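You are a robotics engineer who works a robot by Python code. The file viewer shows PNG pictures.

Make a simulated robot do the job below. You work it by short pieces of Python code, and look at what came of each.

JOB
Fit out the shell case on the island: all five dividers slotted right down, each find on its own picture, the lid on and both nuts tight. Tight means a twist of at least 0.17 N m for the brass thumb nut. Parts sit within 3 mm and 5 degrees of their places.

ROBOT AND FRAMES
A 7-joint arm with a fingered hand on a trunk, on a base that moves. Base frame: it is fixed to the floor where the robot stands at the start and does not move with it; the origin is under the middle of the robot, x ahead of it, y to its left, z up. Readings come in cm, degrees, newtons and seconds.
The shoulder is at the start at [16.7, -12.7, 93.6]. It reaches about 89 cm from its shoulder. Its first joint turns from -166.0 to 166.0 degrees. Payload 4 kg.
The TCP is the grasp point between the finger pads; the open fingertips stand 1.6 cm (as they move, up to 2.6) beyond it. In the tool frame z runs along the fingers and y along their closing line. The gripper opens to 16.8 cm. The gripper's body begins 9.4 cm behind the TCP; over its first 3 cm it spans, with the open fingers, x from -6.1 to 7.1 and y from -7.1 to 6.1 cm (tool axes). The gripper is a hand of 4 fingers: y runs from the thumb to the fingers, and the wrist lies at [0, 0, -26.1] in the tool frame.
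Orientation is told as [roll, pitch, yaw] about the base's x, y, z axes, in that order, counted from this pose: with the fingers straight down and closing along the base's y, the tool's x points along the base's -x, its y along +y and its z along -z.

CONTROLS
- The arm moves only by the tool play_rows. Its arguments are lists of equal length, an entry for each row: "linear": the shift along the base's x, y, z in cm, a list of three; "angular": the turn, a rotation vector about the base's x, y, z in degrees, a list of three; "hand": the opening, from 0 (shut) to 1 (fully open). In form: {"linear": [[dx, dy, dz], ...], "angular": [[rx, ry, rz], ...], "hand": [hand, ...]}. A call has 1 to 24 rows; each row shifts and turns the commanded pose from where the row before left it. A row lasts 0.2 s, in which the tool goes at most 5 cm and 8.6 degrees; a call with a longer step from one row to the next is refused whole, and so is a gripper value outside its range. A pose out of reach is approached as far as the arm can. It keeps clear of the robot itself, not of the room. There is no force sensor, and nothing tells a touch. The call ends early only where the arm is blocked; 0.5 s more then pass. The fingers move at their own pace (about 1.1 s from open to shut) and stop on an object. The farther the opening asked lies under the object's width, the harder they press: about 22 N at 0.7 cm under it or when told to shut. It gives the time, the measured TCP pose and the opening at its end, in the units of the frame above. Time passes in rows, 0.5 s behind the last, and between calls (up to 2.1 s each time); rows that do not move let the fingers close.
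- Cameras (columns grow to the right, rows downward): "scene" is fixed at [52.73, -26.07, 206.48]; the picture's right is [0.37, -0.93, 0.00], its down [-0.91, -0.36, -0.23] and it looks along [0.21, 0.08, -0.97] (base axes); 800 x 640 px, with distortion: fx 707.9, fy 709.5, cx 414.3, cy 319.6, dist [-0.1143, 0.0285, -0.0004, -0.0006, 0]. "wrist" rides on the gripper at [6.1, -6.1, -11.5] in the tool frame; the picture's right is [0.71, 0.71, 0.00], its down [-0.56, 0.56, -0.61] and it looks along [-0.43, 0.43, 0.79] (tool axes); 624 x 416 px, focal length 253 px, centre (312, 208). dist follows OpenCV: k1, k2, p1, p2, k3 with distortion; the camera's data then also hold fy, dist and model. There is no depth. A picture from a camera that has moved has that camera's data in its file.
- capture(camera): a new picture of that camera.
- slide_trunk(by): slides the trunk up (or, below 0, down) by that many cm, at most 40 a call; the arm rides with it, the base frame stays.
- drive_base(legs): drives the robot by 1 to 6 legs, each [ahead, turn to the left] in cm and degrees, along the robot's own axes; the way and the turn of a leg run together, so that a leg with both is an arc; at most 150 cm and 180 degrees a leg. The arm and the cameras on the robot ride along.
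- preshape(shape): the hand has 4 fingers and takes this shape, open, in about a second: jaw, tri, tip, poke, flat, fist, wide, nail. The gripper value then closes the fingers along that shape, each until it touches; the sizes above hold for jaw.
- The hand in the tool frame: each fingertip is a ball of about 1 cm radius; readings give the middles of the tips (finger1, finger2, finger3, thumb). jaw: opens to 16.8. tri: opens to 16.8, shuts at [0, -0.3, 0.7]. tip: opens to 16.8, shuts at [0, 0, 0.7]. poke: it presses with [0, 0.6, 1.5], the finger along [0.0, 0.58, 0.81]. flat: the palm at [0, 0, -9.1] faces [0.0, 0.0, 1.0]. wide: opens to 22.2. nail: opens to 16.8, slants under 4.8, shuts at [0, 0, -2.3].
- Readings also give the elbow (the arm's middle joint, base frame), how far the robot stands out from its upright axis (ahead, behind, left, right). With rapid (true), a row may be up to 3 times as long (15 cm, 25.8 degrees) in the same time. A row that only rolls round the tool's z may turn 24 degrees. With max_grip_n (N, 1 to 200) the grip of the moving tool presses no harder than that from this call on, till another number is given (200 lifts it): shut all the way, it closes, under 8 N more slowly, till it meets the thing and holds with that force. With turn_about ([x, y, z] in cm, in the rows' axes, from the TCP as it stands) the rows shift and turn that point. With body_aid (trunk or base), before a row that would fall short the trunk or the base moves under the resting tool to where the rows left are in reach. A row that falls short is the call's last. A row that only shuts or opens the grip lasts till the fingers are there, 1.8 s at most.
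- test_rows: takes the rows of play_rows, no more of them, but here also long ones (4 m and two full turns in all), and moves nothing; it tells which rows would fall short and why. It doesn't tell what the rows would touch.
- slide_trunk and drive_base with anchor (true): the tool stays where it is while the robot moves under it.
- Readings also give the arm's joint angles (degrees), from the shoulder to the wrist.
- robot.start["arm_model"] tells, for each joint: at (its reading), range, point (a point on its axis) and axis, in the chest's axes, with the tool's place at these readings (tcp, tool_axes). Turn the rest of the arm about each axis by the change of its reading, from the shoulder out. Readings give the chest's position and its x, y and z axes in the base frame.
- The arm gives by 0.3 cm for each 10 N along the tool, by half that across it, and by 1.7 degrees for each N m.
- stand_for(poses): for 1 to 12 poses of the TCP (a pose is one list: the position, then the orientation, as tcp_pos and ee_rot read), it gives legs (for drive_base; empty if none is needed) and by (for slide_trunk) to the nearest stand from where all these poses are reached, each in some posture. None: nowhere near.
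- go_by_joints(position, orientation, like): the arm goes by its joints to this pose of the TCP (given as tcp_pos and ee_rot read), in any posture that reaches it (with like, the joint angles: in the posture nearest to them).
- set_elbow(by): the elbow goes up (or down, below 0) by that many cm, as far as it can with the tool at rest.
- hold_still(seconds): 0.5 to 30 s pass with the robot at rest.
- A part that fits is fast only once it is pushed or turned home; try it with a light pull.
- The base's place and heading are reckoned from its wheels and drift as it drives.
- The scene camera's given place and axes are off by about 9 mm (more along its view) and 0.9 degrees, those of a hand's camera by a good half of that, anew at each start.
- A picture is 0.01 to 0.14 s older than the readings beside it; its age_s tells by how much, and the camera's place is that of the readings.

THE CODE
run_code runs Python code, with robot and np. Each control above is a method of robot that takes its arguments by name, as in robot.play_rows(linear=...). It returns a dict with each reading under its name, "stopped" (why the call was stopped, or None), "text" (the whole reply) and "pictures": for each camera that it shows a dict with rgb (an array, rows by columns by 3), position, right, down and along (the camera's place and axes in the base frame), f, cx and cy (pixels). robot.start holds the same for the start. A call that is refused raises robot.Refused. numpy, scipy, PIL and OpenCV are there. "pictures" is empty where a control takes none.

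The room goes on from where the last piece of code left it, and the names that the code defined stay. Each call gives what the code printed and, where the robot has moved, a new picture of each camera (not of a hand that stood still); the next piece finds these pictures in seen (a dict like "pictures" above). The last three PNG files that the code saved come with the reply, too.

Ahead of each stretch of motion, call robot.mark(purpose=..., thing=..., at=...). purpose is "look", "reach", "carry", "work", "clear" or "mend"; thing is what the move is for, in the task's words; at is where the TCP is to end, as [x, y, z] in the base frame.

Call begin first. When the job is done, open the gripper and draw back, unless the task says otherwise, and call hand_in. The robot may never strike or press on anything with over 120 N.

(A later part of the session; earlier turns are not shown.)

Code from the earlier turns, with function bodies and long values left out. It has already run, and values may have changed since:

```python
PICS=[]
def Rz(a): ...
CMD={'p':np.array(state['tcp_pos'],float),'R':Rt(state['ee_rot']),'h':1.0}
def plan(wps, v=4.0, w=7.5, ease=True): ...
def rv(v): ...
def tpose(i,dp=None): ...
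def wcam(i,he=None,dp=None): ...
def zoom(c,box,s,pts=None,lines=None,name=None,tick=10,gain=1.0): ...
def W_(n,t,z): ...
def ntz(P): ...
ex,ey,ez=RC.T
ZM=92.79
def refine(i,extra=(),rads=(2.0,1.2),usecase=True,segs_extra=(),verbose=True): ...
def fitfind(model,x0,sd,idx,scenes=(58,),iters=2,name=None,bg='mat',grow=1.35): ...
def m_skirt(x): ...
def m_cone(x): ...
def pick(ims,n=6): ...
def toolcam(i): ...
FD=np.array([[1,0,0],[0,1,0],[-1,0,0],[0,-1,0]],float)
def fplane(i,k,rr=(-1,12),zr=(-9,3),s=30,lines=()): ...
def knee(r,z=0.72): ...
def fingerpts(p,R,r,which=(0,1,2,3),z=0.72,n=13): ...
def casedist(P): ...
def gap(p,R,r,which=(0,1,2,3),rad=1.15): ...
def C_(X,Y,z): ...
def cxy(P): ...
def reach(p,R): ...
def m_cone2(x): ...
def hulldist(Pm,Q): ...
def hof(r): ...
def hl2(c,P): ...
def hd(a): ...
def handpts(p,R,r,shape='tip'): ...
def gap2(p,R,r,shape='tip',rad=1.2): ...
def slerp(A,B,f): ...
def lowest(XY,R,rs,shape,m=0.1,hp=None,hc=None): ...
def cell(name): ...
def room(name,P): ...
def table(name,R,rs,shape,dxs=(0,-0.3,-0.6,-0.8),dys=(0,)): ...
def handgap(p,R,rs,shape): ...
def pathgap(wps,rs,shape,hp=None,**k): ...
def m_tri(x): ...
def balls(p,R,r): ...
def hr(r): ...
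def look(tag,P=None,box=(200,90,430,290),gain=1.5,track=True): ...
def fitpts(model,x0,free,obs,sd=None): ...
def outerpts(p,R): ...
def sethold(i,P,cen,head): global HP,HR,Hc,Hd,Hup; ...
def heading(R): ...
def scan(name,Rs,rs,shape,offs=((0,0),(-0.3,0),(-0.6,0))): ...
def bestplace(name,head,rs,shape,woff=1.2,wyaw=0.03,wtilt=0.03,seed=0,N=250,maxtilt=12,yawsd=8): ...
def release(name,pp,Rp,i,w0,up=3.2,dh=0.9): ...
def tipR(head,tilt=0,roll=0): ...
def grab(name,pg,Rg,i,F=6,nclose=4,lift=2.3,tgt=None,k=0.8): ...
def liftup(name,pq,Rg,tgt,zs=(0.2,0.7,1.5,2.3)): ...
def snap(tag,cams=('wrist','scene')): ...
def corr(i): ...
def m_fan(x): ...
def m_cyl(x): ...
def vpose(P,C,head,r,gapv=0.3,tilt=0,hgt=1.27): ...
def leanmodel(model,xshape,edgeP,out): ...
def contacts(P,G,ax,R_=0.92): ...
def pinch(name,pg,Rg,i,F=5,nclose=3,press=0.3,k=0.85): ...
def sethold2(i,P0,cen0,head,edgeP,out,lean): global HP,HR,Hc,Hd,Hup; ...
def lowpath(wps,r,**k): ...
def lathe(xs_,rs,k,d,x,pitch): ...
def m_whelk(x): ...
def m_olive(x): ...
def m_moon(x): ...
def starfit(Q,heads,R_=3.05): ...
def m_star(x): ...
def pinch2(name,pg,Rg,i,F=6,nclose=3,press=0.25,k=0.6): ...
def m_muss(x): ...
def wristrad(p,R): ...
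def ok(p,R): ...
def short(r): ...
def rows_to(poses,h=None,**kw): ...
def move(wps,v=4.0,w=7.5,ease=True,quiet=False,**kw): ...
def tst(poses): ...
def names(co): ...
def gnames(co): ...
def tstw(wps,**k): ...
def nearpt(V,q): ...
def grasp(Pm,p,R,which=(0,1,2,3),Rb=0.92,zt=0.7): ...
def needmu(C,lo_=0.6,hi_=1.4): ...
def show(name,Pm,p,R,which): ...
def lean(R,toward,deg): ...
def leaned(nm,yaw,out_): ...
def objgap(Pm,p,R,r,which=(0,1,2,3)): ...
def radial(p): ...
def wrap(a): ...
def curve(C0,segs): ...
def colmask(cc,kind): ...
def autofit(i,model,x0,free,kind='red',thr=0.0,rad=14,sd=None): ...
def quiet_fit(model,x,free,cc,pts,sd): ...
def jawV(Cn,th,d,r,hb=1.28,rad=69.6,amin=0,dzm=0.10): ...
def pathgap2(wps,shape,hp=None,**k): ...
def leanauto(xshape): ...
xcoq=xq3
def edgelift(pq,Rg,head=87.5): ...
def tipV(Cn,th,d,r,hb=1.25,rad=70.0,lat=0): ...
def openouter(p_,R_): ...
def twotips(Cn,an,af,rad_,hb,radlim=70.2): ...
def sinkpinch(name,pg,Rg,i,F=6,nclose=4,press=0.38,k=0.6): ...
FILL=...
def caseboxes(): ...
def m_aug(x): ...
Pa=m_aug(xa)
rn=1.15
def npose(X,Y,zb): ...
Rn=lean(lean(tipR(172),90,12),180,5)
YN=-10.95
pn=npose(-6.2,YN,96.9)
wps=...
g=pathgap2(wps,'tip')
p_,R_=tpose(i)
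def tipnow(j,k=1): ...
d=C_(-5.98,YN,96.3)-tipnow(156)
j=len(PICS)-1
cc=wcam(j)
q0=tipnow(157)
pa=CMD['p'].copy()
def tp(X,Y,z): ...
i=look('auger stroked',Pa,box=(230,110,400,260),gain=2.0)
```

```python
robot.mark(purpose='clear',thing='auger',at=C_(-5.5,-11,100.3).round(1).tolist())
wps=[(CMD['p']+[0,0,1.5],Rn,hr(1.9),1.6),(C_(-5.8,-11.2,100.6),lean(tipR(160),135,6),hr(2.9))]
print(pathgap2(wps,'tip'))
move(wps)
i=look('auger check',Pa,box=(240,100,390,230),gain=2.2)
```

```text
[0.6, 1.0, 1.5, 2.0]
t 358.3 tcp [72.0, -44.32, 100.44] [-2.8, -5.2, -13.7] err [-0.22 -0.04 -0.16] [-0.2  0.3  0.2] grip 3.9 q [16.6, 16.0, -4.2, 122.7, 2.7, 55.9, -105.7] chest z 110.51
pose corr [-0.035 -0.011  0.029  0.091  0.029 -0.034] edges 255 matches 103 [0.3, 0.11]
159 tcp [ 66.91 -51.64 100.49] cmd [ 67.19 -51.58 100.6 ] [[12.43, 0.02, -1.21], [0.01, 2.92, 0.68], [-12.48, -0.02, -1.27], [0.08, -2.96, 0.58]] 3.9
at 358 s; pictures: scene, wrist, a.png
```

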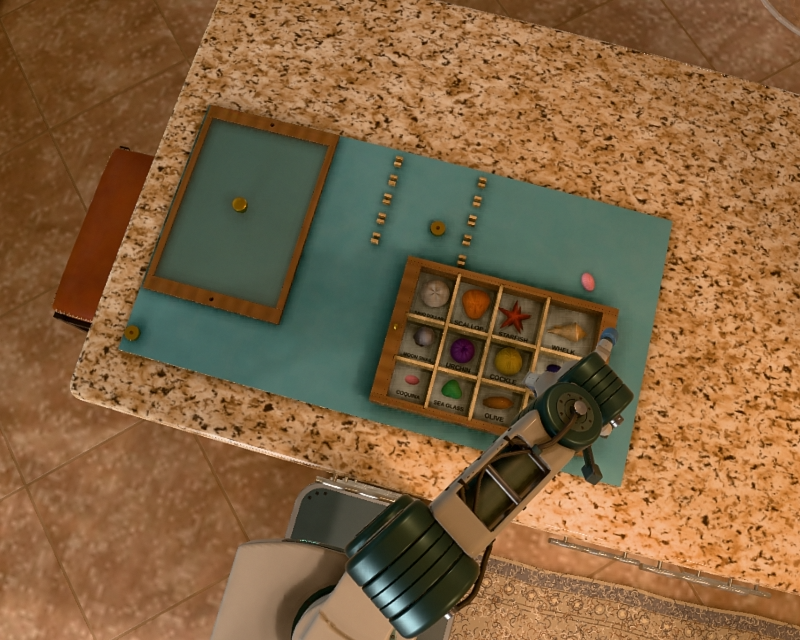

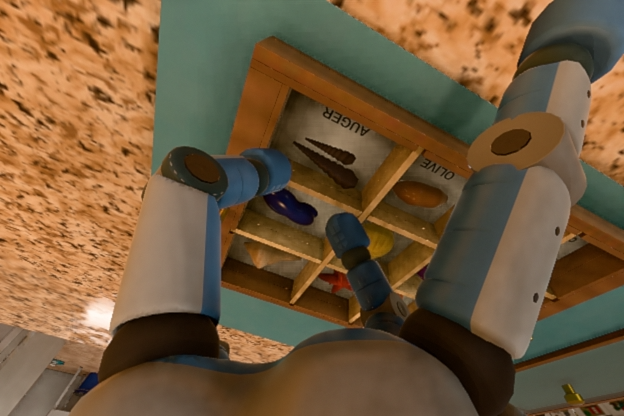

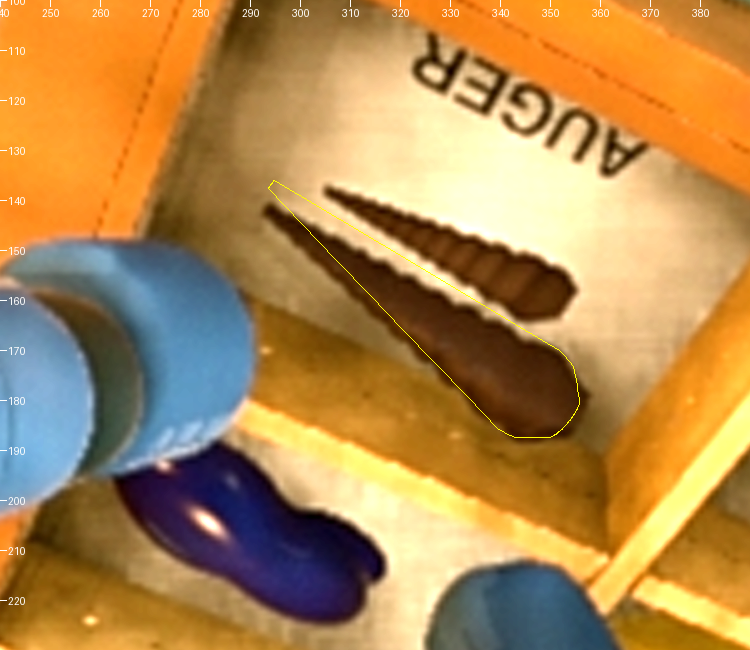

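```python
FILL['auger']=1.7
def outer3(p_,R_,Ts=([12.35,-1.2],[11.6,-0.7],[10.9,-0.2])):
    O=[]
    for T in Ts:
        Q=np.linspace(T,knee(*T),16); O+=[np.outer(Q[:,0],FD[k])+np.outer(Q[:,1],[0,0,1]) for k in (0,2)]
    return p_+np.concatenate(O)@R_.T
def gap3(p_,R_,r): return round(casedist(outer3(p_,R_)).min()-1.2,2),round(casedist(fingerpts(p_,R_,r,(1,3),n=25)).min()-1.15,2)
xq4,_=autofit(153,m_skirt,xcoq,[0,1,2]); xq5,_=autofit(149,m_skirt,xcoq,[0,1,2]) 
print(knee(12.35,-1.2),knee(10.9,-0.2))
Gq=W_(xq4[0],xq4[1],0)+hd(xq4[2]-180)*0.6
for head in (38,42,46,50,54):
    Rj=tipR(head); pj=Gq+[0,0,ZM+1.95]; print(head,gap3(pj,Rj,2.4))
```

```text
[ 89.38 -52.6  209.34] [-0.2 -0.2 -0.2 -0.2 -0.  -0.2 -0.3 -0.3 -0.3 -0.3 -0.5 -0.3 -0.5 -0.7 -0.5 -0.7 -1.  -1.2 -1.4 -1.5 -0.8 -0.5 -0.3 -0.3  0.2  0.2  0.  -0.2  0.  -0.2 -0.2
 -0.2 -0.5 -0.7 -0.7 -0.7 -0.7 -0.7 -0.7 -0.7 -0.7 -0.7 -0.5 -0.5 -0.2  0.  -0.   0. ]
[ 89.41 -52.57 211.28] [ 0.   0.   0.   0.   0.   0.   0.  -0.   0.2 -0.  -0.  -0.  -0.  -0.1 -0.3 -0.1 -0.3 -0.   0.3  0.3  0.1  0.1 -0.1 -0.1 -0.4 -0.2  0.   0.   0. ]
[ 8.74084286 -6.05556225] [ 8.31756042 -5.67115215]
38 (np.float64(-0.46), np.float64(1.14))
42 (np.float64(0.05), np.float64(0.91))
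46 (np.float64(0.52), np.float64(0.7))
50 (np.float64(0.95), np.float64(0.51))
54 (np.float64(1.35), np.float64(0.34))
at 358 s; pictures: none, as the robot has not moved
```

```python
xcoq=np.r_[89.4,-52.58,210.3,xq4[3:]]; Pcoq=m_skirt(xcoq)
Rg=tipR(46); pg=W_(xcoq[0],xcoq[1],ZM+1.95)+hd(30.3)*0.65-hd(136)*0.1
print(gap3(pg,Rg,2.4),objgap(Pcoq,pg,Rg,2.4,(1,)),objgap(Pcoq,pg,Rg,2.4,(3,)))
wps=[(W_(72,-51,102),tipR(133),None),(W_(88,-52.3,101.5),tipR(56),hr(2.4)),(pg+[0,0,4.2],tipR(47),None,2.5),(pg+[0,0,1.8],Rg,None,2.0)]
g=pathgap2(wps,'tip',w=8.5); print(g,tstw(wps,w=8.5))
lin,ang,hand,*_=plan(wps,w=8.5); p_,R_=CMD['p'].copy(),CMD['R'].copy(); gg=[]
for l,a in zip(lin,ang): p_=p_+l; R_=rv(np.array(a))@R_; gg.append(min(gap3(p_,R_,2.6)))
print(gg); assert min(gg)>0.45
robot.mark(purpose='reach',thing='coquina',at=pg.round(1).tolist())
move(wps,w=8.5)
i=look('coquina pre2',Pcoq,box=(230,110,400,260),gain=1.4)
```

```text
(np.float64(0.54), np.float64(0.82)) 0.85 0.48
[2.1, 2.0, 2.5, 3.4, 3.6, 3.5, 3.6, 3.5, 3.2, 3.1, 3.2, 3.0, 2.9, 1.7, 0.4, -0.0] (16, 'every row is in reach')
[np.float64(2.45), np.float64(3.01), np.float64(3.41), np.float64(3.81), np.float64(3.64), np.float64(3.7), np.float64(3.55), np.float64(3.58), np.float64(3.17), np.float64(3.14), np.float64(3.38), np.float64(3.01), np.float64(2.99), np.float64(2.25), np.float64(1.49), np.float64(1.11)]
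t 361.8 tcp [94.73, -42.58, 96.49] [-0.1, 0.3, -127.8] err [-0.28  0.04 -0.05] [ 0.3 -0.1  0.2] grip 2.89 q [9.2, 14.2, 53.9, 44.3, -2.2, 81.8, 22.0] chest z 110.51
pose corr [ 0.008 -0.029 -0.049 -0.041  0.061 -0.115] edges 66 matches 95 [0.54, 0.11]
160 tcp [ 89.86 -52.36  96.47] cmd [ 90.03 -52.32  96.54] [[12.43, 0.02, -1.21], [0.04, 2.52, 0.72], [-12.48, -0.02, -1.27], [0.01, -2.43, 0.7]] 2.89
at 362 s; pictures: scene, wrist, a.png
```

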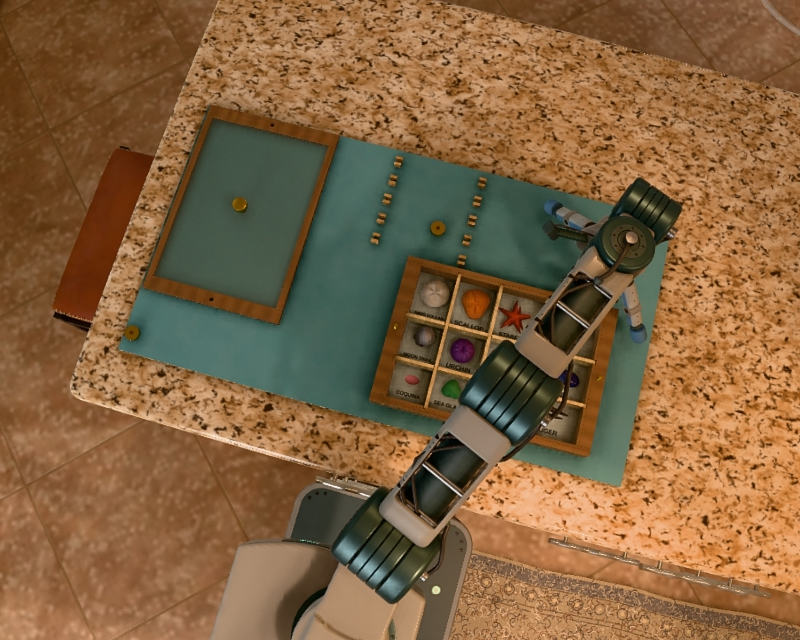

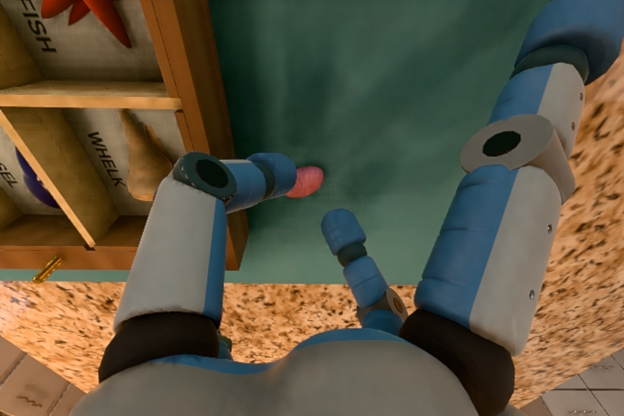

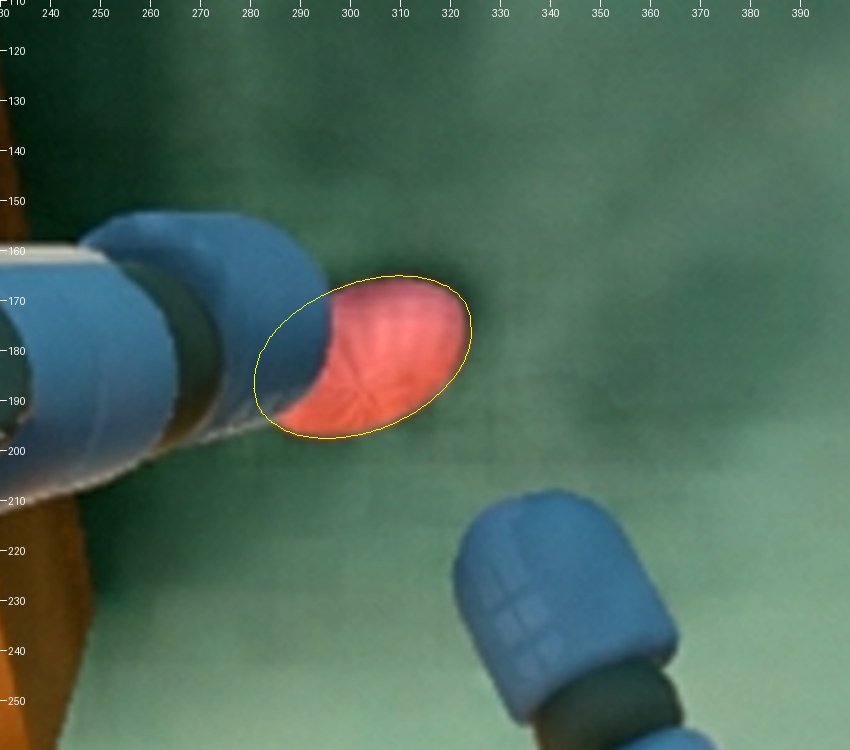

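```python
pg[2]=94.69; pq=pg+corr(160)*0.7; pa=CMD['p'].copy()
rows_to([(pa+(pq-pa)*f,Rg) for f in (0.45,0.85,1.0)])
snap('at coq'); j=len(PICS)-1; refine(j,verbose=False); e=pg-tpose(j)[0]; print(j,'off by',ntz(-e),PICS[j]['state']['fingertips'])
e=np.clip(e,-0.15,0.15); e[abs(e)<0.05]=0; pq=pq+e
rows_to([(pq,Rg,0.03)]*4,max_grip_n=3)
i=look('coquina pinch',None,box=(230,110,400,260),gain=1.4)
xq6,pts=autofit(i,m_skirt,xcoq,[0,1,2],rad=8); cc=wcam(i); zoom(cc,(250,130,370,250),7,lines=[(hl2(cc,m_skirt(xq6)),'yellow')],name='a.png',gain=1.4)
```

```text
t 362.7 tcp [94.94, -42.65, 94.67] [0.0, 0.4, -127.7] err [-0.19 -0.06 -0.07] [ 0.3 -0.2  0.3] grip 2.89 q [8.6, 14.7, 54.8, 46.3, -1.7, 78.9, 21.4] chest z 110.51
161 off by [-0.01  0.03 -0.03] [[12.43, 0.02, -1.21], [0.04, 2.52, 0.72], [-12.48, -0.02, -1.27], [0.01, -2.43, 0.7]]
t 364.6 tcp [95.02, -42.61, 94.82] [0.0, 0.4, -127.8] err [-0.11 -0.02  0.08] [ 0.3 -0.2  0.2] grip 0.77 q [8.6, 14.7, 54.7, 46.3, -1.7, 78.9, 21.5] chest z 110.51
pose corr [-0.037  0.063 -0.049 -0.096  0.    -0.047] edges 60 matches 61 [0.44, 0.14]
162 tcp [ 90.02 -52.3   94.74] cmd [ 90.16 -52.3   94.74] [[11.26, 0.01, -0.22], [-0.03, 1.0, 0.51], [-11.11, 0.02, -0.37], [-0.03, -0.93, 0.63]] 0.77
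[ 89.54 -52.8  215.03] [-0.  -0.3 -0.  -0.  -0.   0.   0.2  0.3 -0.2  0.2 -0.  -0.3 -0.1  0.2  0.1  0.  -0.  -0. ]
at 365 s; pictures: scene, wrist, a.png
```

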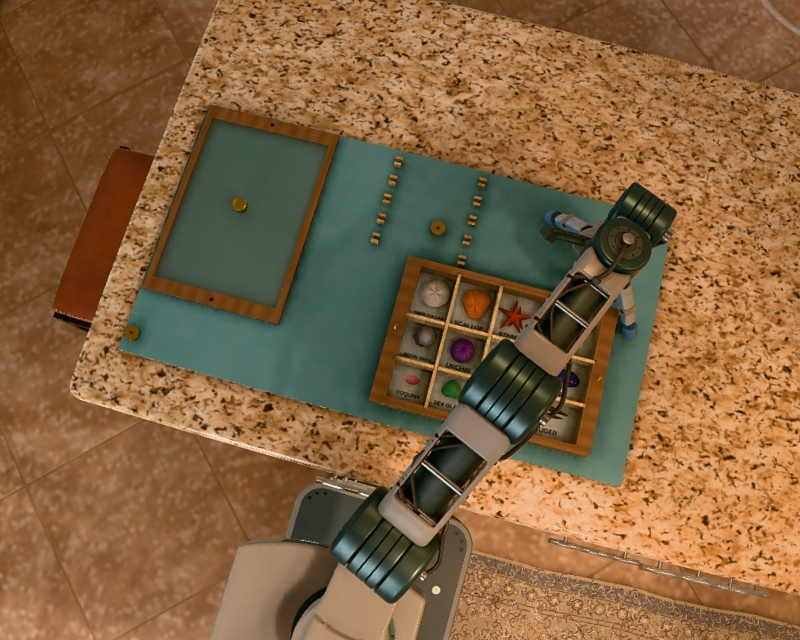

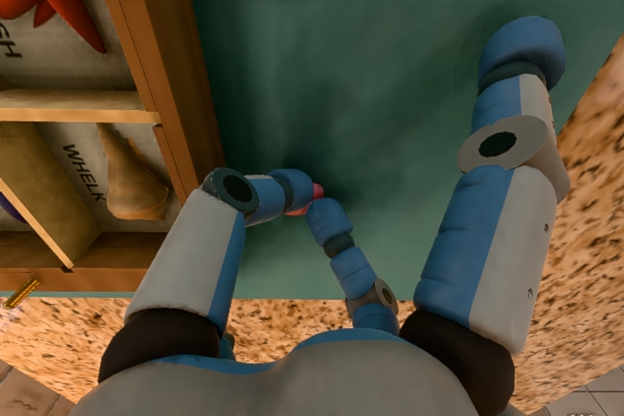

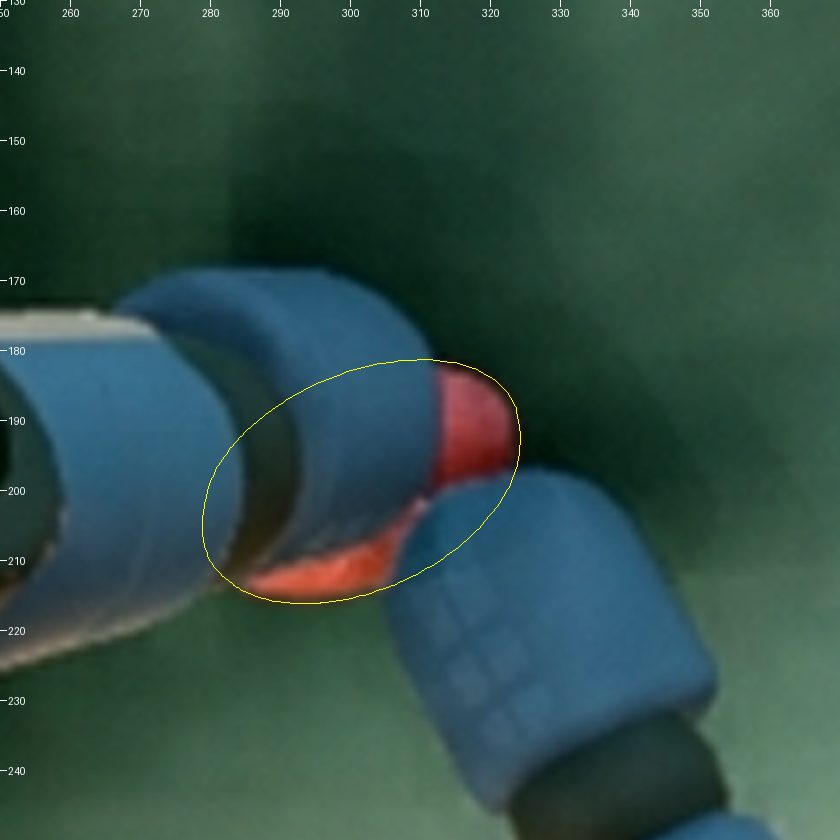

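```python
off=CMD['p']-W_(xq6[0],xq6[1],0); off[2]-=0.03; Rq=CMD['R'].copy()
def dragpose(n_,t_,rot,rad=70.2):
    o=Rz(rot)@off; p_=W_(n_,t_,0)+o; R_=Rz(rot)@Rq
    for a in np.arange(0,8,0.2):
        R2=lean(R_,radial(p_),a)
        if wristrad(p_,R2)[0]<=rad: break
    return p_,R2
robot.mark(purpose='work',thing='coquina',at=W_(86.6,-65.0,94.7).round(1).tolist())
L_=[dragpose(*a_) for a_ in [(89.5,-53.15,3),(89.45,-53.9,10),(89.42,-54.8,18),(89.42,-55.6,25),(89.42,-56.0,28)]]
print([gap3(p_,R_,1.2) for p_,R_ in L_])
rows_to(L_)
i=look('coquina drag',None,box=(230,110,400,260),gain=1.4)
x_=xq6.copy(); x_[:3]=[89.42,-56.0,xq6[2]+28]
xq7,pts=autofit(i,m_skirt,x_,[0,1,2],rad=10); cc=wcam(i); zoom(cc,(250,130,370,250),7,lines=[(hl2(cc,m_skirt(x_)),'yellow')],name='a.png',gain=1.4)
```

```text
[(np.float64(1.13), np.float64(1.41)), (np.float64(2.45), np.float64(1.05)), (np.float64(3.89), np.float64(0.72)), (np.float64(5.17), np.float64(0.5)), (np.float64(5.76), np.float64(0.42))]
t 366.0 tcp [94.83, -45.76, 94.76] [0.1, 0.3, -99.8] err [-0.18 -0.17  0.05] [ 0.3 -0.2  0.2] grip 0.77 q [14.5, 10.3, 56.9, 42.3, -2.1, 80.8, -7.5] chest z 110.51
pose corr [-0.001  0.111 -0.04  -0.024  0.02  -0.109] edges 48 matches 71 [0.38, 0.12]
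163 tcp [ 89.56 -55.32  94.74] cmd [ 89.73 -55.27  94.71] [[11.03, 0.07, -0.23], [-0.03, 1.0, 0.51], [-11.11, 0.02, -0.37], [0.06, -1.17, 0.61]] 0.77
[ 89.38 -55.96 242.68] [-0.  -0.  -0.  -0.  -0.  -0.   0.3 -0.4 -0.1  0.2 -0.1 -0.3 -0.1  0.2  0.   0.   0. ]
at 366 s; pictures: scene, wrist, a.png
```

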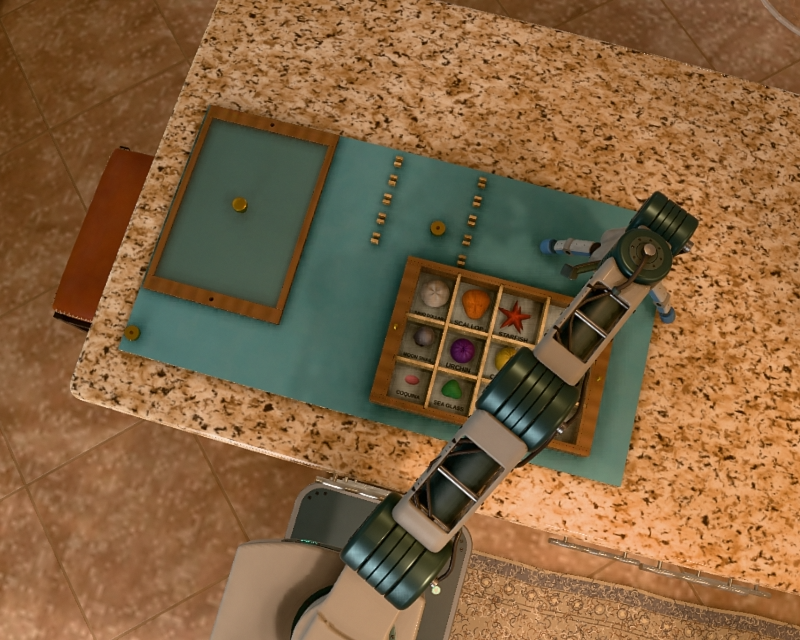

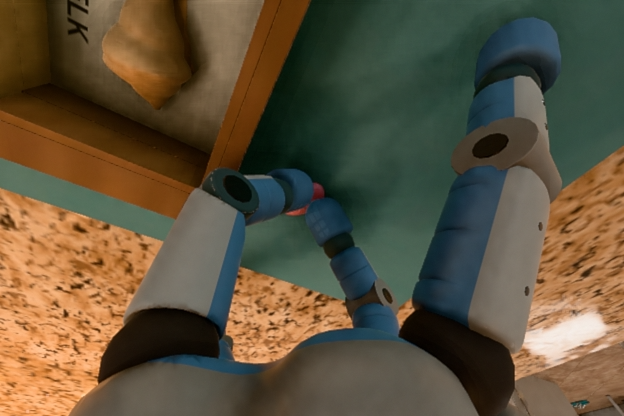

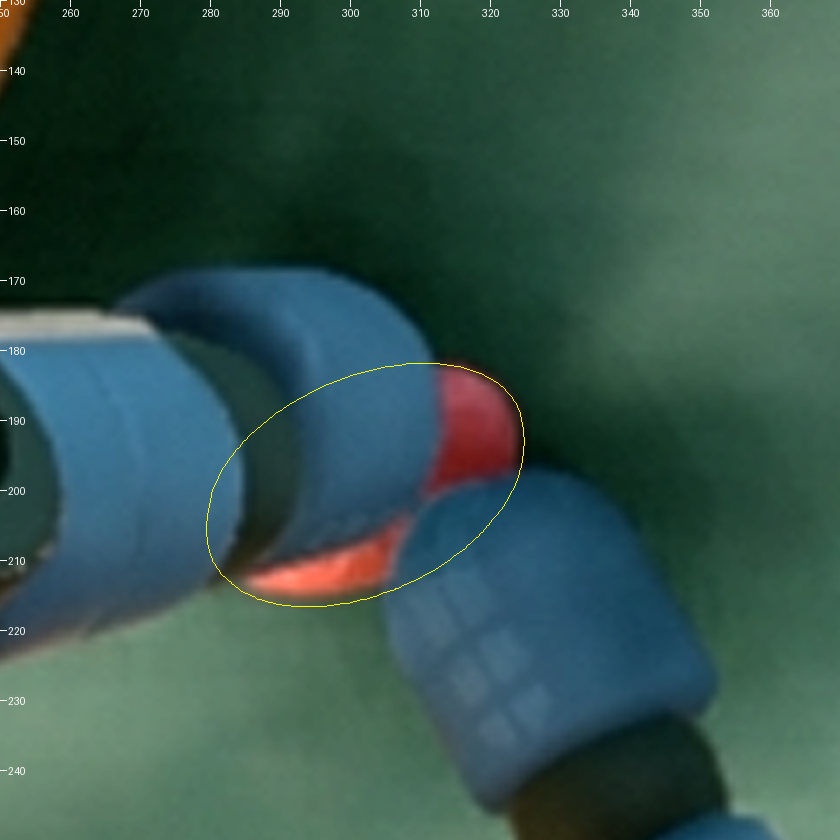

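```python
off=CMD['p']-W_(xq7[0],xq7[1],0); Rq=CMD['R'].copy(); off[2]-=0.02
L_=[dragpose(*a_,rad=70.5) for a_ in [(89.45,-56.6,0),(89.45,-57.9,1),(89.35,-59.3,3),(89.0,-60.7,7),(88.5,-62.0,12),(87.9,-63.2,17),(87.5,-64.0,20),(87.4,-64.3,21)]]
print([gap3(p_,R_,1.2) for p_,R_ in L_]); assert min(min(gap3(p_,R_,1.2)) for p_,R_ in L_)>0.3
rows_to(L_)
i=look('coquina drag2',None,box=(230,110,400,260),gain=1.4)
x_=xq6.copy(); x_[:3]=[87.4,-64.3,xq7[2]+21]
cc=wcam(i); zoom(cc,(250,130,370,250),7,lines=[(hl2(cc,m_skirt(x_)),'yellow'),([W_(80,-64.68,ZM),W_(95,-64.68,ZM)],'cyan')],name='a.png',gain=1.4)
```

```text
[(np.float64(6.34), np.float64(0.47)), (np.float64(6.19), np.float64(0.44)), (np.float64(5.73), np.float64(0.29)), (np.float64(4.63), np.float64(0.82)), (np.float64(3.2), np.float64(2.17)), (np.float64(1.65), np.float64(3.6)), (np.float64(0.56), np.float64(4.51)), (np.float64(0.23), np.float64(4.84))]
Traceback (most recent call last):
  File "code271", line 3, in <module>
    print([gap3(p_,R_,1.2) for p_,R_ in L_]); assert min(min(gap3(p_,R_,1.2)) for p_,R_ in L_)>0.3
                                                     ^^^^^^^^^^^^^^^^^^^^^^^^^^^^^^^^^^^^^^^^^^^^^
AssertionError
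at 366 s; pictures: none, as the robot has not moved
```

```python
L_=[dragpose(*a_,rad=70.6) for a_ in [(89.5,-56.6,0),(89.55,-57.9,0),(89.5,-59.3,1),(89.15,-60.7,6),(88.6,-62.0,11.5),(88.0,-63.2,16.5),(87.6,-64.0,19),(87.5,-64.3,20)]]
print([gap3(p_,R_,1.2) for p_,R_ in L_]); assert min(min(gap3(p_,R_,1.2)) for p_,R_ in L_)>0.3
rows_to(L_)
i=look('coquina drag2',None,box=(230,110,400,260),gain=1.4)
x_=xq6.copy(); x_[:3]=[87.5,-64.3,xq7[2]+20]
cc=wcam(i); zoom(cc,(250,130,370,250),7,lines=[(hl2(cc,m_skirt(x_)),'yellow'),([W_(80,-64.68,ZM),W_(95,-64.68,ZM)],'cyan')],name='a.png',gain=1.4)
```

```text
[(np.float64(6.36), np.float64(0.51)), (np.float64(6.46), np.float64(0.55)), (np.float64(6.22), np.float64(0.44)), (np.float64(4.96), np.float64(0.84)), (np.float64(3.4), np.float64(2.16)), (np.float64(1.86), np.float64(3.57)), (np.float64(0.89), np.float64(4.48)), (np.float64(0.56), np.float64(4.81))]
t 367.9 tcp [93.61, -53.87, 94.67] [1.0, -0.1, -79.7] err [-0.15  0.16 -0.02] [ 0.5 -0.1  0.3] grip 0.79 q [23.5, 7.8, 64.2, 28.8, -5.8, 86.0, -30.4] chest z 110.51
pose corr [-0.017 -0.014  0.064 -0.046 -0.006  0.045] edges 26 matches 87 [0.47, 0.23]
164 tcp [ 87.45 -63.42  94.73] cmd [ 87.59 -63.53  94.69] [[11.03, 0.07, -0.23], [0.02, 1.09, 0.49], [-11.11, 0.02, -0.37], [0.03, -0.96, 0.52]] 0.79
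at 368 s; pictures: scene, wrist, a.png
```

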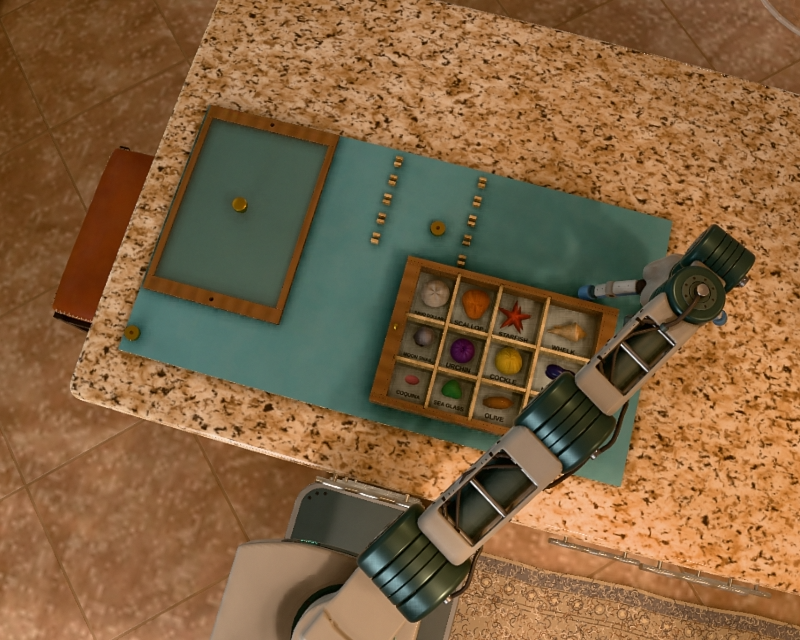

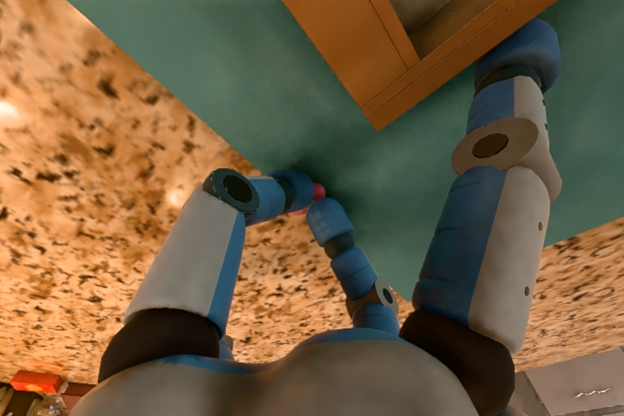

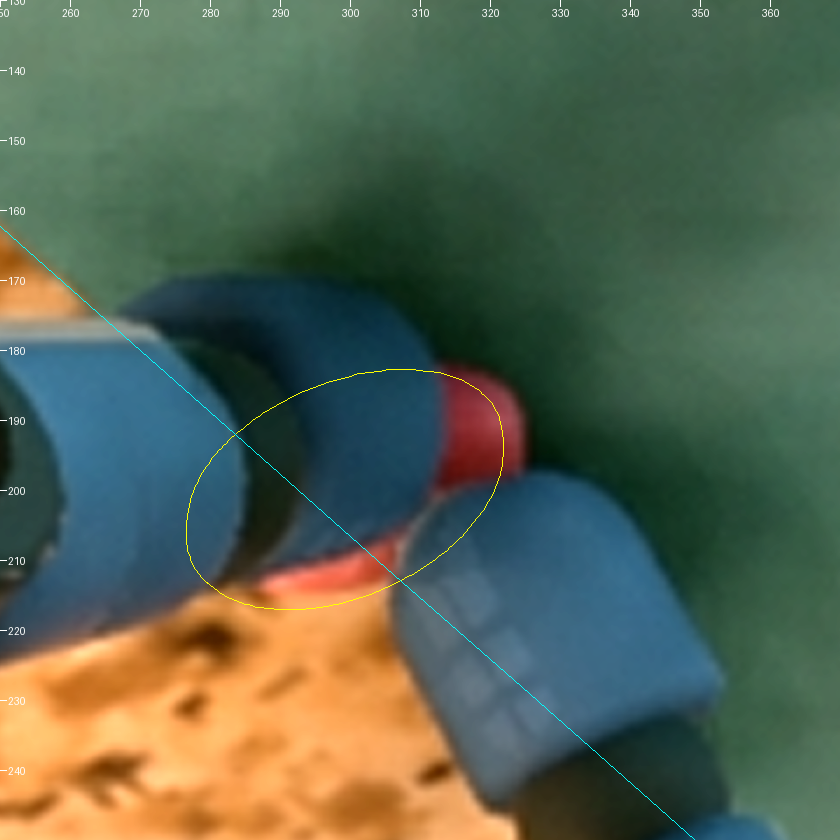

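```python
pts=[(314,181.8),(319,183),(323.3,187),(325,192),(324.5,196),(289,213.5),(294,214.5),(300,214),(305,212.5)]
xq8=fitpts(m_skirt,x_,[0,1,2],[(wcam(164),pts)],sd=[5,5,3])
Cq=W_(xq8[0],xq8[1],0); axq=xq8[2]
print(ntz(tipnow(164,1)),ntz(tipnow(164,3)))
zc=CMD['p'][2]; bq=(CMD['p']-tpose(164)[0])*np.array([0.7,0.7,0])
def vq(M,head,dz,rad=70.5):
    R_=tipR(head); p_=M+bq+[0,0,zc+dz]
    for a in np.arange(0,8,0.2):
        R2=lean(R_,radial(p_),a)
        if wristrad(p_,R2)[0]<=rad: break
    return p_-R2[:,2]*0.7*np.array([1,1,0]),R2,hr(1.15)
M0=Cq-hd(axq)*1.5
L_=[vq(Cq-hd(axq)*0.7,93,0.3),vq(Cq-hd(axq)*1.4,91,0.3),vq(M0,90,0.0),vq(M0+hd(252)*0.5,89.5,0.0),vq(M0+hd(252)*1.2,89,0.0),vq(M0+hd(253)*1.75,88.5,0.0)]
print([(ntz(p_).tolist(),gap3(p_,R_,1.2)[0]) for p_,R_,_ in L_])
```

```text
[ 87.46 -64.07 259.83] [-0.7 -0.4 -0.4  0.3  0.3 -0.9 -0.2 -0.1 -0.3 -0.   0.  -0.9]
[ 88.54 -63.32  94.26] [ 86.5  -63.46  94.19]
[([87.67, -63.45, 94.99], np.float64(0.85)), ([87.8, -62.77, 94.99], np.float64(1.41)), ([87.82, -62.67, 94.69], np.float64(1.64)), ([87.66, -63.14, 94.69], np.float64(1.56)), ([87.44, -63.81, 94.69], np.float64(1.41)), ([87.3, -64.34, 94.69], np.float64(1.35))]
at 368 s; pictures: none, as the robot has not moved
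```

```python
L_=[vq(Cq-hd(axq)*0.7,93,0.3),vq(Cq-hd(axq)*1.4,91,0.3),vq(M0,90,-0.05),vq(M0+hd(250)*0.5,89.5,-0.05),vq(M0+hd(250)*1.25,89,-0.05),vq(M0+hd(251)*1.85,88.5,-0.05)]
rows_to(L_,max_grip_n=15)
i=look('coquina pushed',None,box=(250,130,370,250),gain=1.4)
cc=wcam(i); zoom(cc,(250,130,370,250),7,lines=[([W_(80,-64.68,ZM),W_(95,-64.68,ZM)],'cyan')],name='a.png',gain=1.4)
print(ntz(tipnow(i,1)),ntz(tipnow(i,3)))
```

```text
t 369.6 tcp [93.42, -54.85, 94.67] [1.4, -0.8, -85.3] err [-0.04  0.09  0.03] [-0.1 -0.2  0.2] grip 0.81 q [22.1, 9.6, 63.6, 30.1, -0.2, 84.8, -30.9] chest z 110.51
pose corr [-0.116  0.026  0.016  0.022  0.022  0.012] edges 21 matches 89 [0.35, 0.2]
165 tcp [ 87.11 -64.29  94.72] cmd [ 87.21 -64.41  94.64] [[9.87, -0.09, 0.41], [0.0, 1.05, 0.55], [-9.89, -0.08, 0.36], [0.03, -0.96, 0.52]] 0.81
[ 88.18 -64.33  94.19] [ 86.17 -64.25  94.17]
at 370 s; pictures: scene, wrist, a.png
```

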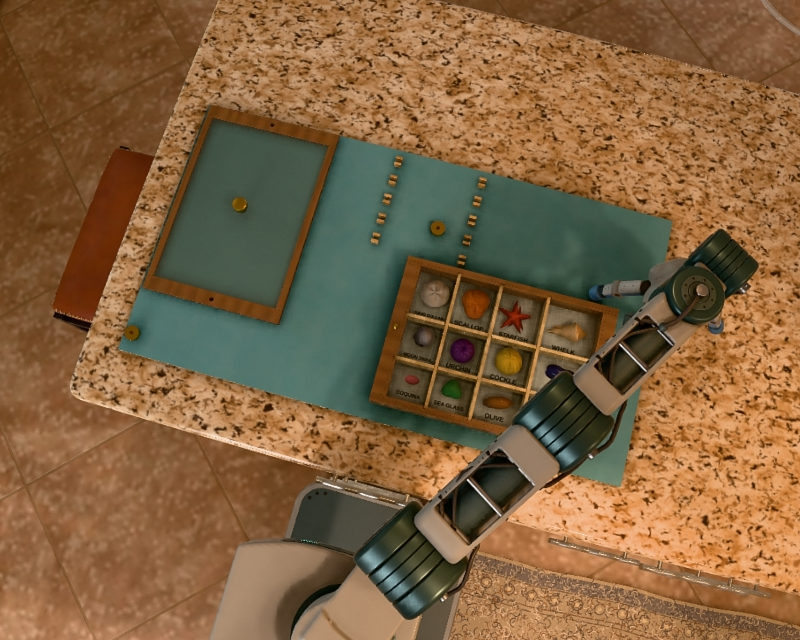

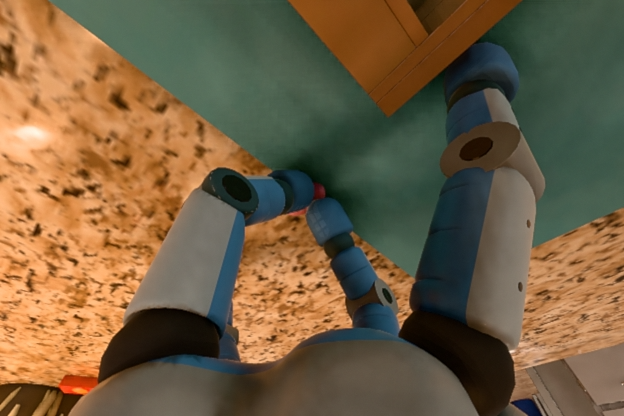

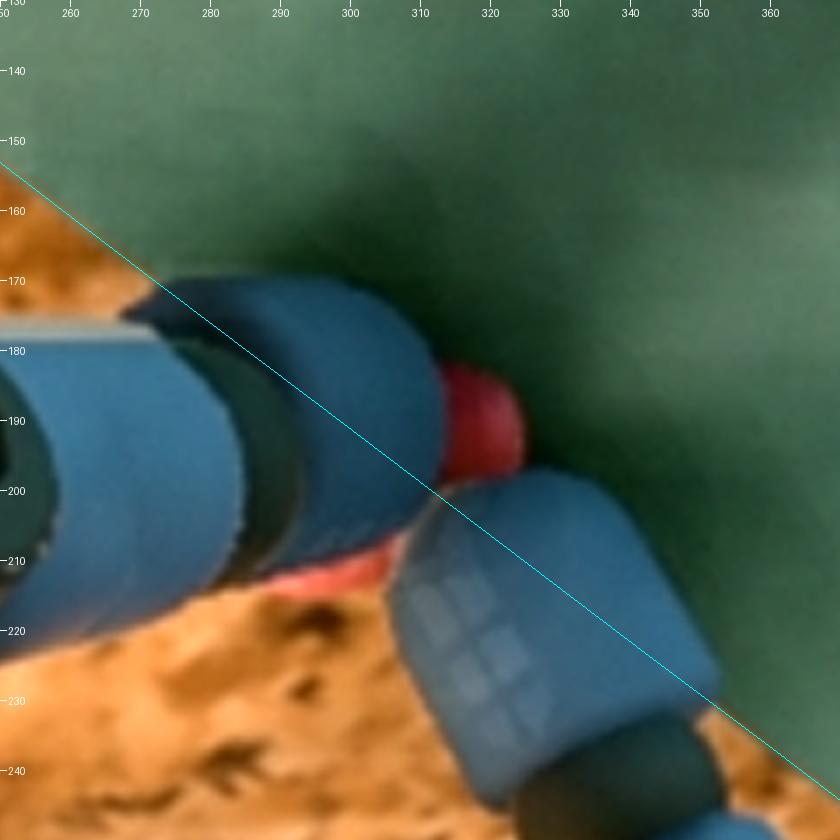

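```python
pa=CMD['p'].copy()
def vq2(n_,t_,head,z_,h_): 
    p_,R_,_=vq(W_(n_,t_,0),head,z_); return p_,R_,h_
L_=[vq2(87.25,-64.5,91,-0.03,0.03),vq2(87.3,-64.8,93,-0.05,0.03),vq2(87.3,-65.03,94,-0.08,0.03)]
print([(ntz(p_).tolist(),round(casedist(outer3(p_,R_,([9.8,0.4],[11,-0.2],[12.35,-1.2]))).min()-1.2,2)) for p_,R_,_ in L_])
rows_to(L_,max_grip_n=3)
robot.mark(purpose='reach',thing='coquina',at=W_(87.1,-65.8,93.75).round(1).tolist())
L2=[vq2(87.3,-65.03,93.5,0.0,hr(2.7)),vq2(87.25,-65.1,92,0.1,hr(2.7)),vq2(87.1,-65.6,90,0.1,hr(2.7))]
rows_to(L2)
i=look('coquina leaning',None,box=(250,130,370,250),gain=1.4)
cc=wcam(i); zoom(cc,(250,130,370,250),7,lines=[([W_(80,-64.68,ZM),W_(95,-64.68,ZM)],'cyan')],name='a.png',gain=1.4)
```

```text
[([87.33, -64.57, 94.66], np.float64(0.91)), ([87.38, -64.87, 94.64], np.float64(0.53)), ([87.38, -65.1, 94.61], np.float64(0.31))]
t 370.7 tcp [93.6, -55.47, 94.84] [2.1, -1.3, -80.1] err [-0.1   0.14  0.23] [ 0.1 -0.1 -0.1] grip 0.77 q [22.9, 9.5, 64.2, 28.9, -2.5, 84.4, -34.4] chest z 110.51
t 371.9 tcp [93.44, -56.1, 94.73] [2.4, -1.1, -83.9] err [-0.12  0.09 -0.06] [0.3 0.  0.1] grip 3.57 q [23.5, 9.7, 64.3, 28.8, -4.1, 84.3, -29.7] chest z 110.5
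pose corr [-0.01   0.028  0.005 -0.014  0.006 -0.084] edges 6 matches 86 [0.29, 0.13]
166 tcp [ 87.08 -65.56  94.67] cmd [ 87.17 -65.66  94.79] [[12.31, 0.01, -1.16], [0.08, 2.72, 0.72], [-12.43, 0.04, -1.35], [-0.03, -2.86, 0.65]] 3.57
at 372 s; pictures: scene, wrist, a.png
```

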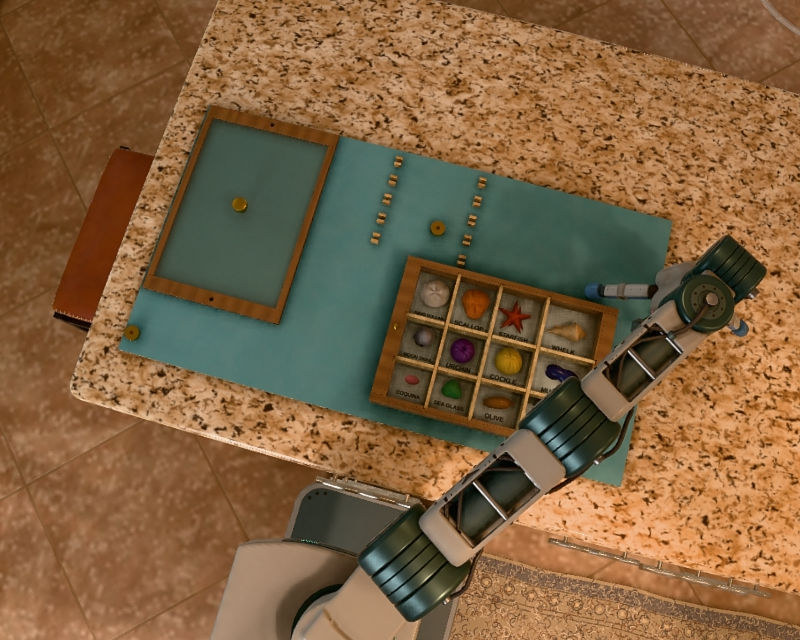

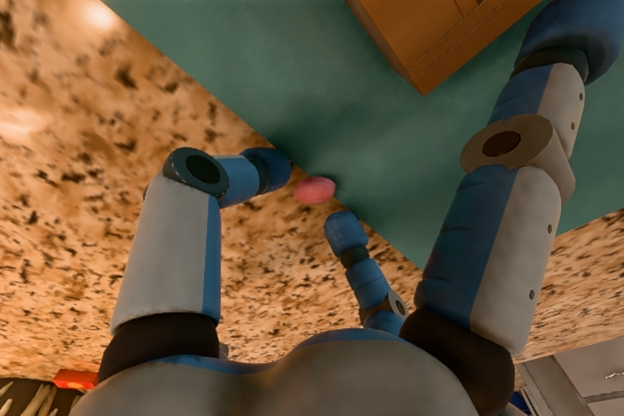

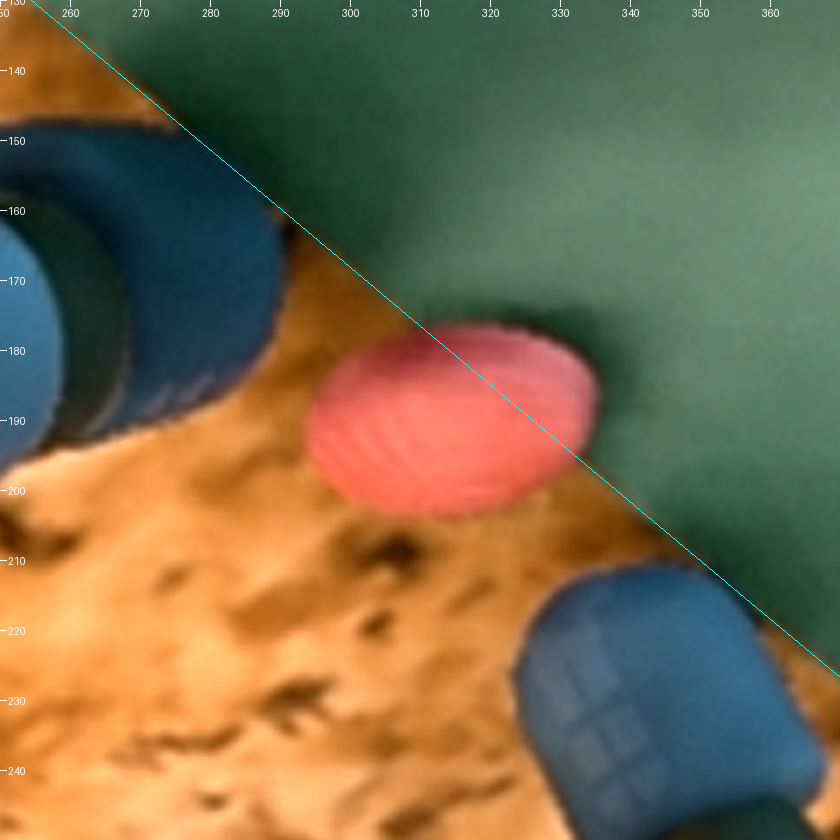

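```python
EDG=W_(86.6,-64.68,ZM)
mQ,angQ=leanauto(xq4)
pts=[(293.3,191),(295,186),(301,180.5),(310,177),(319,176),(328,178),(334,182.5),(335.7,187),(333,194),(326,199.7),(317,203.5),(309,204),(301,202),(295,197)]
cc=wcam(166); xl=fitpts(mQ,np.array([87.3,-65.4,262]),[0,1,2],[(cc,pts)]); Pm=mQ(xl); print(angQ(xl))
zoom(cc,(280,160,350,220),10,lines=[(hl2(cc,Pm),'yellow')],name='a.png',gain=1.2)
for head in (90,86,82):
  for tt in (-65.65,-65.8):
    for roll,tilt in ((-1.0,-1.5),(-2.0,-1.2)):
        Rg=tipR(head,tilt,roll); G=W_(xl[0]-0.05,tt,93.07+0.03*abs(roll)); pg=G-Rg[:,2]*0.7; show('h%d t%.2f r%.1f'%(head,tt,roll),Pm,pg,Rg,(1,3))
```

```text
[ 87.32 -65.3  269.  ] [ 0.1 -0.1 -0.9 -0.7 -0.1 -0.  -0.1  0.1 -0.3 -1.  -0.4 -0.3 -0.1 -0.1  0.   0.   0.1]
24.815940856933594
h90 t-65.65 r-1.0 mu 0.42 r [1.94, 1.86] elev [18, 17] balls [[89.21, -65.65, 93.13], [85.41, -65.65, 93.07]] rad 71.0
h90 t-65.65 r-2.0 mu 0.41 r [1.92, 1.86] elev [18, 17] balls [[89.19, -65.65, 93.2], [85.41, -65.65, 93.06]] rad 70.7
h90 t-65.80 r-1.0 mu 0.46 r [1.9, 1.83] elev [18, 19] balls [[89.18, -65.8, 93.13], [85.44, -65.8, 93.07]] rad 71.1
h90 t-65.80 r-2.0 mu 0.47 r [1.88, 1.83] elev [20, 19] balls [[89.15, -65.8, 93.2], [85.44, -65.8, 93.07]] rad 70.7
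h86 t-65.65 r-1.0 mu 0.38 r [1.91, 1.89] elev [18, 13] balls [[89.18, -65.78, 93.13], [85.39, -65.52, 93.07]] rad 71.0
h86 t-65.65 r-2.0 mu 0.38 r [1.89, 1.89] elev [19, 13] balls [[89.16, -65.78, 93.2], [85.39, -65.52, 93.06]] rad 70.7
h86 t-65.80 r-1.0 mu 0.46 r [1.88, 1.86] elev [19, 17] balls [[89.14, -65.93, 93.13], [85.41, -65.67, 93.07]] rad 71.1
h86 t-65.80 r-2.0 mu 0.46 r [1.85, 1.86] elev [23, 17] balls [[89.12, -65.93, 93.19], [85.41, -65.67, 93.06]] rad 70.7
h82 t-65.65 r-1.0 mu 0.39 r [1.89, 1.92] elev [19, 13] balls [[89.15, -65.91, 93.13], [85.37, -65.38, 93.07]] rad 71.0
h82 t-65.65 r-2.0 mu 0.46 r [1.87, 1.92] elev [22, 13] balls [[89.12, -65.91, 93.2], [85.37, -65.38, 93.06]] rad 70.7
h82 t-65.80 r-1.0 mu 0.46 r [1.85, 1.9] elev [20, 14] balls [[89.1, -66.06, 93.13], [85.39, -65.54, 93.07]] rad 71.1
h82 t-65.80 r-2.0 mu 0.55 r [1.82, 1.9] elev [24, 14] balls [[89.07, -66.05, 93.19], [85.39, -65.54, 93.06]] rad 70.7
at 372 s; pictures: a.png
```

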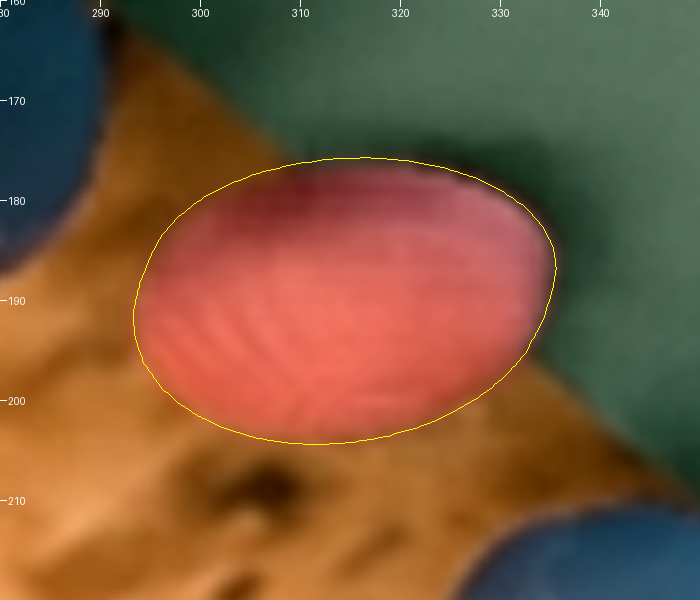

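```python
Rg=tipR(89.5,-1.3,-1.5); G=W_(87.12,-65.72,93.12); pg=G-Rg[:,2]*0.7
print(wristrad(pg,Rg),handgap(pg,Rg,[2.7],'tip'))
pq=sinkpinch('coquina',pg,Rg,166,press=0.42)
i=look('coquina grip',Pm,box=(250,130,370,250),gain=1.3)
print(ntz(tipnow(i,1)),ntz(tipnow(i,3)))
```

```text
Traceback (most recent call last):
  File "code123", line 2, in handgap
    g=min(casedist(fingerpts(p,R,r,(1,3) if shape=='tip' else (0,1,2,3),n=25)).min() for r in rs)-1.15
      ~~~^^^^^^^^^^^^^^^^^^^^^^^^^^^^^^^^^^^^^^^^^^^^^^^^^^^^^^^^^^^^^^^^^^^^^^^^^^^^^^^^^^^^^^^^
  File "code123", line 2, in <genexpr>
    g=min(casedist(fingerpts(p,R,r,(1,3) if shape=='tip' else (0,1,2,3),n=25)).min() for r in rs)-1.15
                   ~~~~~~~~~^^^^^^^^^^^^^^^^^^^^^^^^^^^^^^^^^^^^^^^^^^^^^^^^^
  File "code104", line 8, in fingerpts
    K=knee(r[k],z); Q=np.linspace([r[k],z],K,n); P=np.outer(Q[:,0],FD[k]); P[:,2]=Q[:,1]; out.append(P)
  File "code104", line 3, in knee
    T=np.array([r,z]); d=T-J1; D=np.linalg.norm(d); a=(L1**2-L2**2+D*D)/(2*D); h=np.sqrt(max(L1**2-a*a,0)); u=d/D
                                                             ~~^^~
TypeError: unsupported operand type(s) for ** or pow(): 'list' and 'int'
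at 372 s; pictures: none, as the robot has not moved
```

```python
L2=6.05; print(knee(12.35,-1.2),knee(10.9,-0.2))
print(wristrad(pg,Rg),handgap(pg,Rg,[2.7],'tip'))
pq=sinkpinch('coquina',pg,Rg,166,press=0.42)
i=look('coquina grip',Pm,box=(250,130,370,250),gain=1.3)
print(ntz(tipnow(i,1)),ntz(tipnow(i,3)))
```

```text
[ 8.74084286 -6.05556225] [ 8.31756042 -5.67115215]
(np.float64(70.74239134548482), np.float64(119.87393860231462)) 0.85772842003691
t 372.7 tcp [93.4, -56.21, 93.74] [1.7, -1.2, -84.5] err [-0.15  0.09 -0.15] [ 0.1 -0.2  0. ] grip 3.56 q [24.2, 7.8, 66.9, 25.4, 2.3, 85.6, -34.3] chest z 110.51
167 off by [ 0.   -0.05  0.04] [[12.31, 0.01, -1.16], [0.08, 2.72, 0.72], [-12.43, 0.04, -1.35], [0.01, -2.79, 0.76]]
t 375.0 tcp [93.31, -56.24, 93.77] [1.7, -1.3, -84.5] err [-0.24  0.06  0.3 ] [ 0.  -0.2  0. ] grip 1.37 q [23.9, 8.6, 66.8, 26.0, -0.1, 85.1, -32.4] chest z 110.52
pose corr [ 0.055 -0.002  0.025  0.095 -0.073 -0.058] edges 3 matches 78 [0.11, 0.16]
168 tcp [ 87.02 -65.73  93.8 ] cmd [ 87.16 -65.77  93.47] [[10.87, 0.02, -0.13], [-0.01, 1.56, 0.59], [-9.94, -0.01, 0.35], [-0.07, -1.62, 0.62]] 1.37
[ 88.6  -65.77  93.26] [ 85.42 -65.8   93.13]
at 375 s; pictures: scene, wrist, a.png
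```

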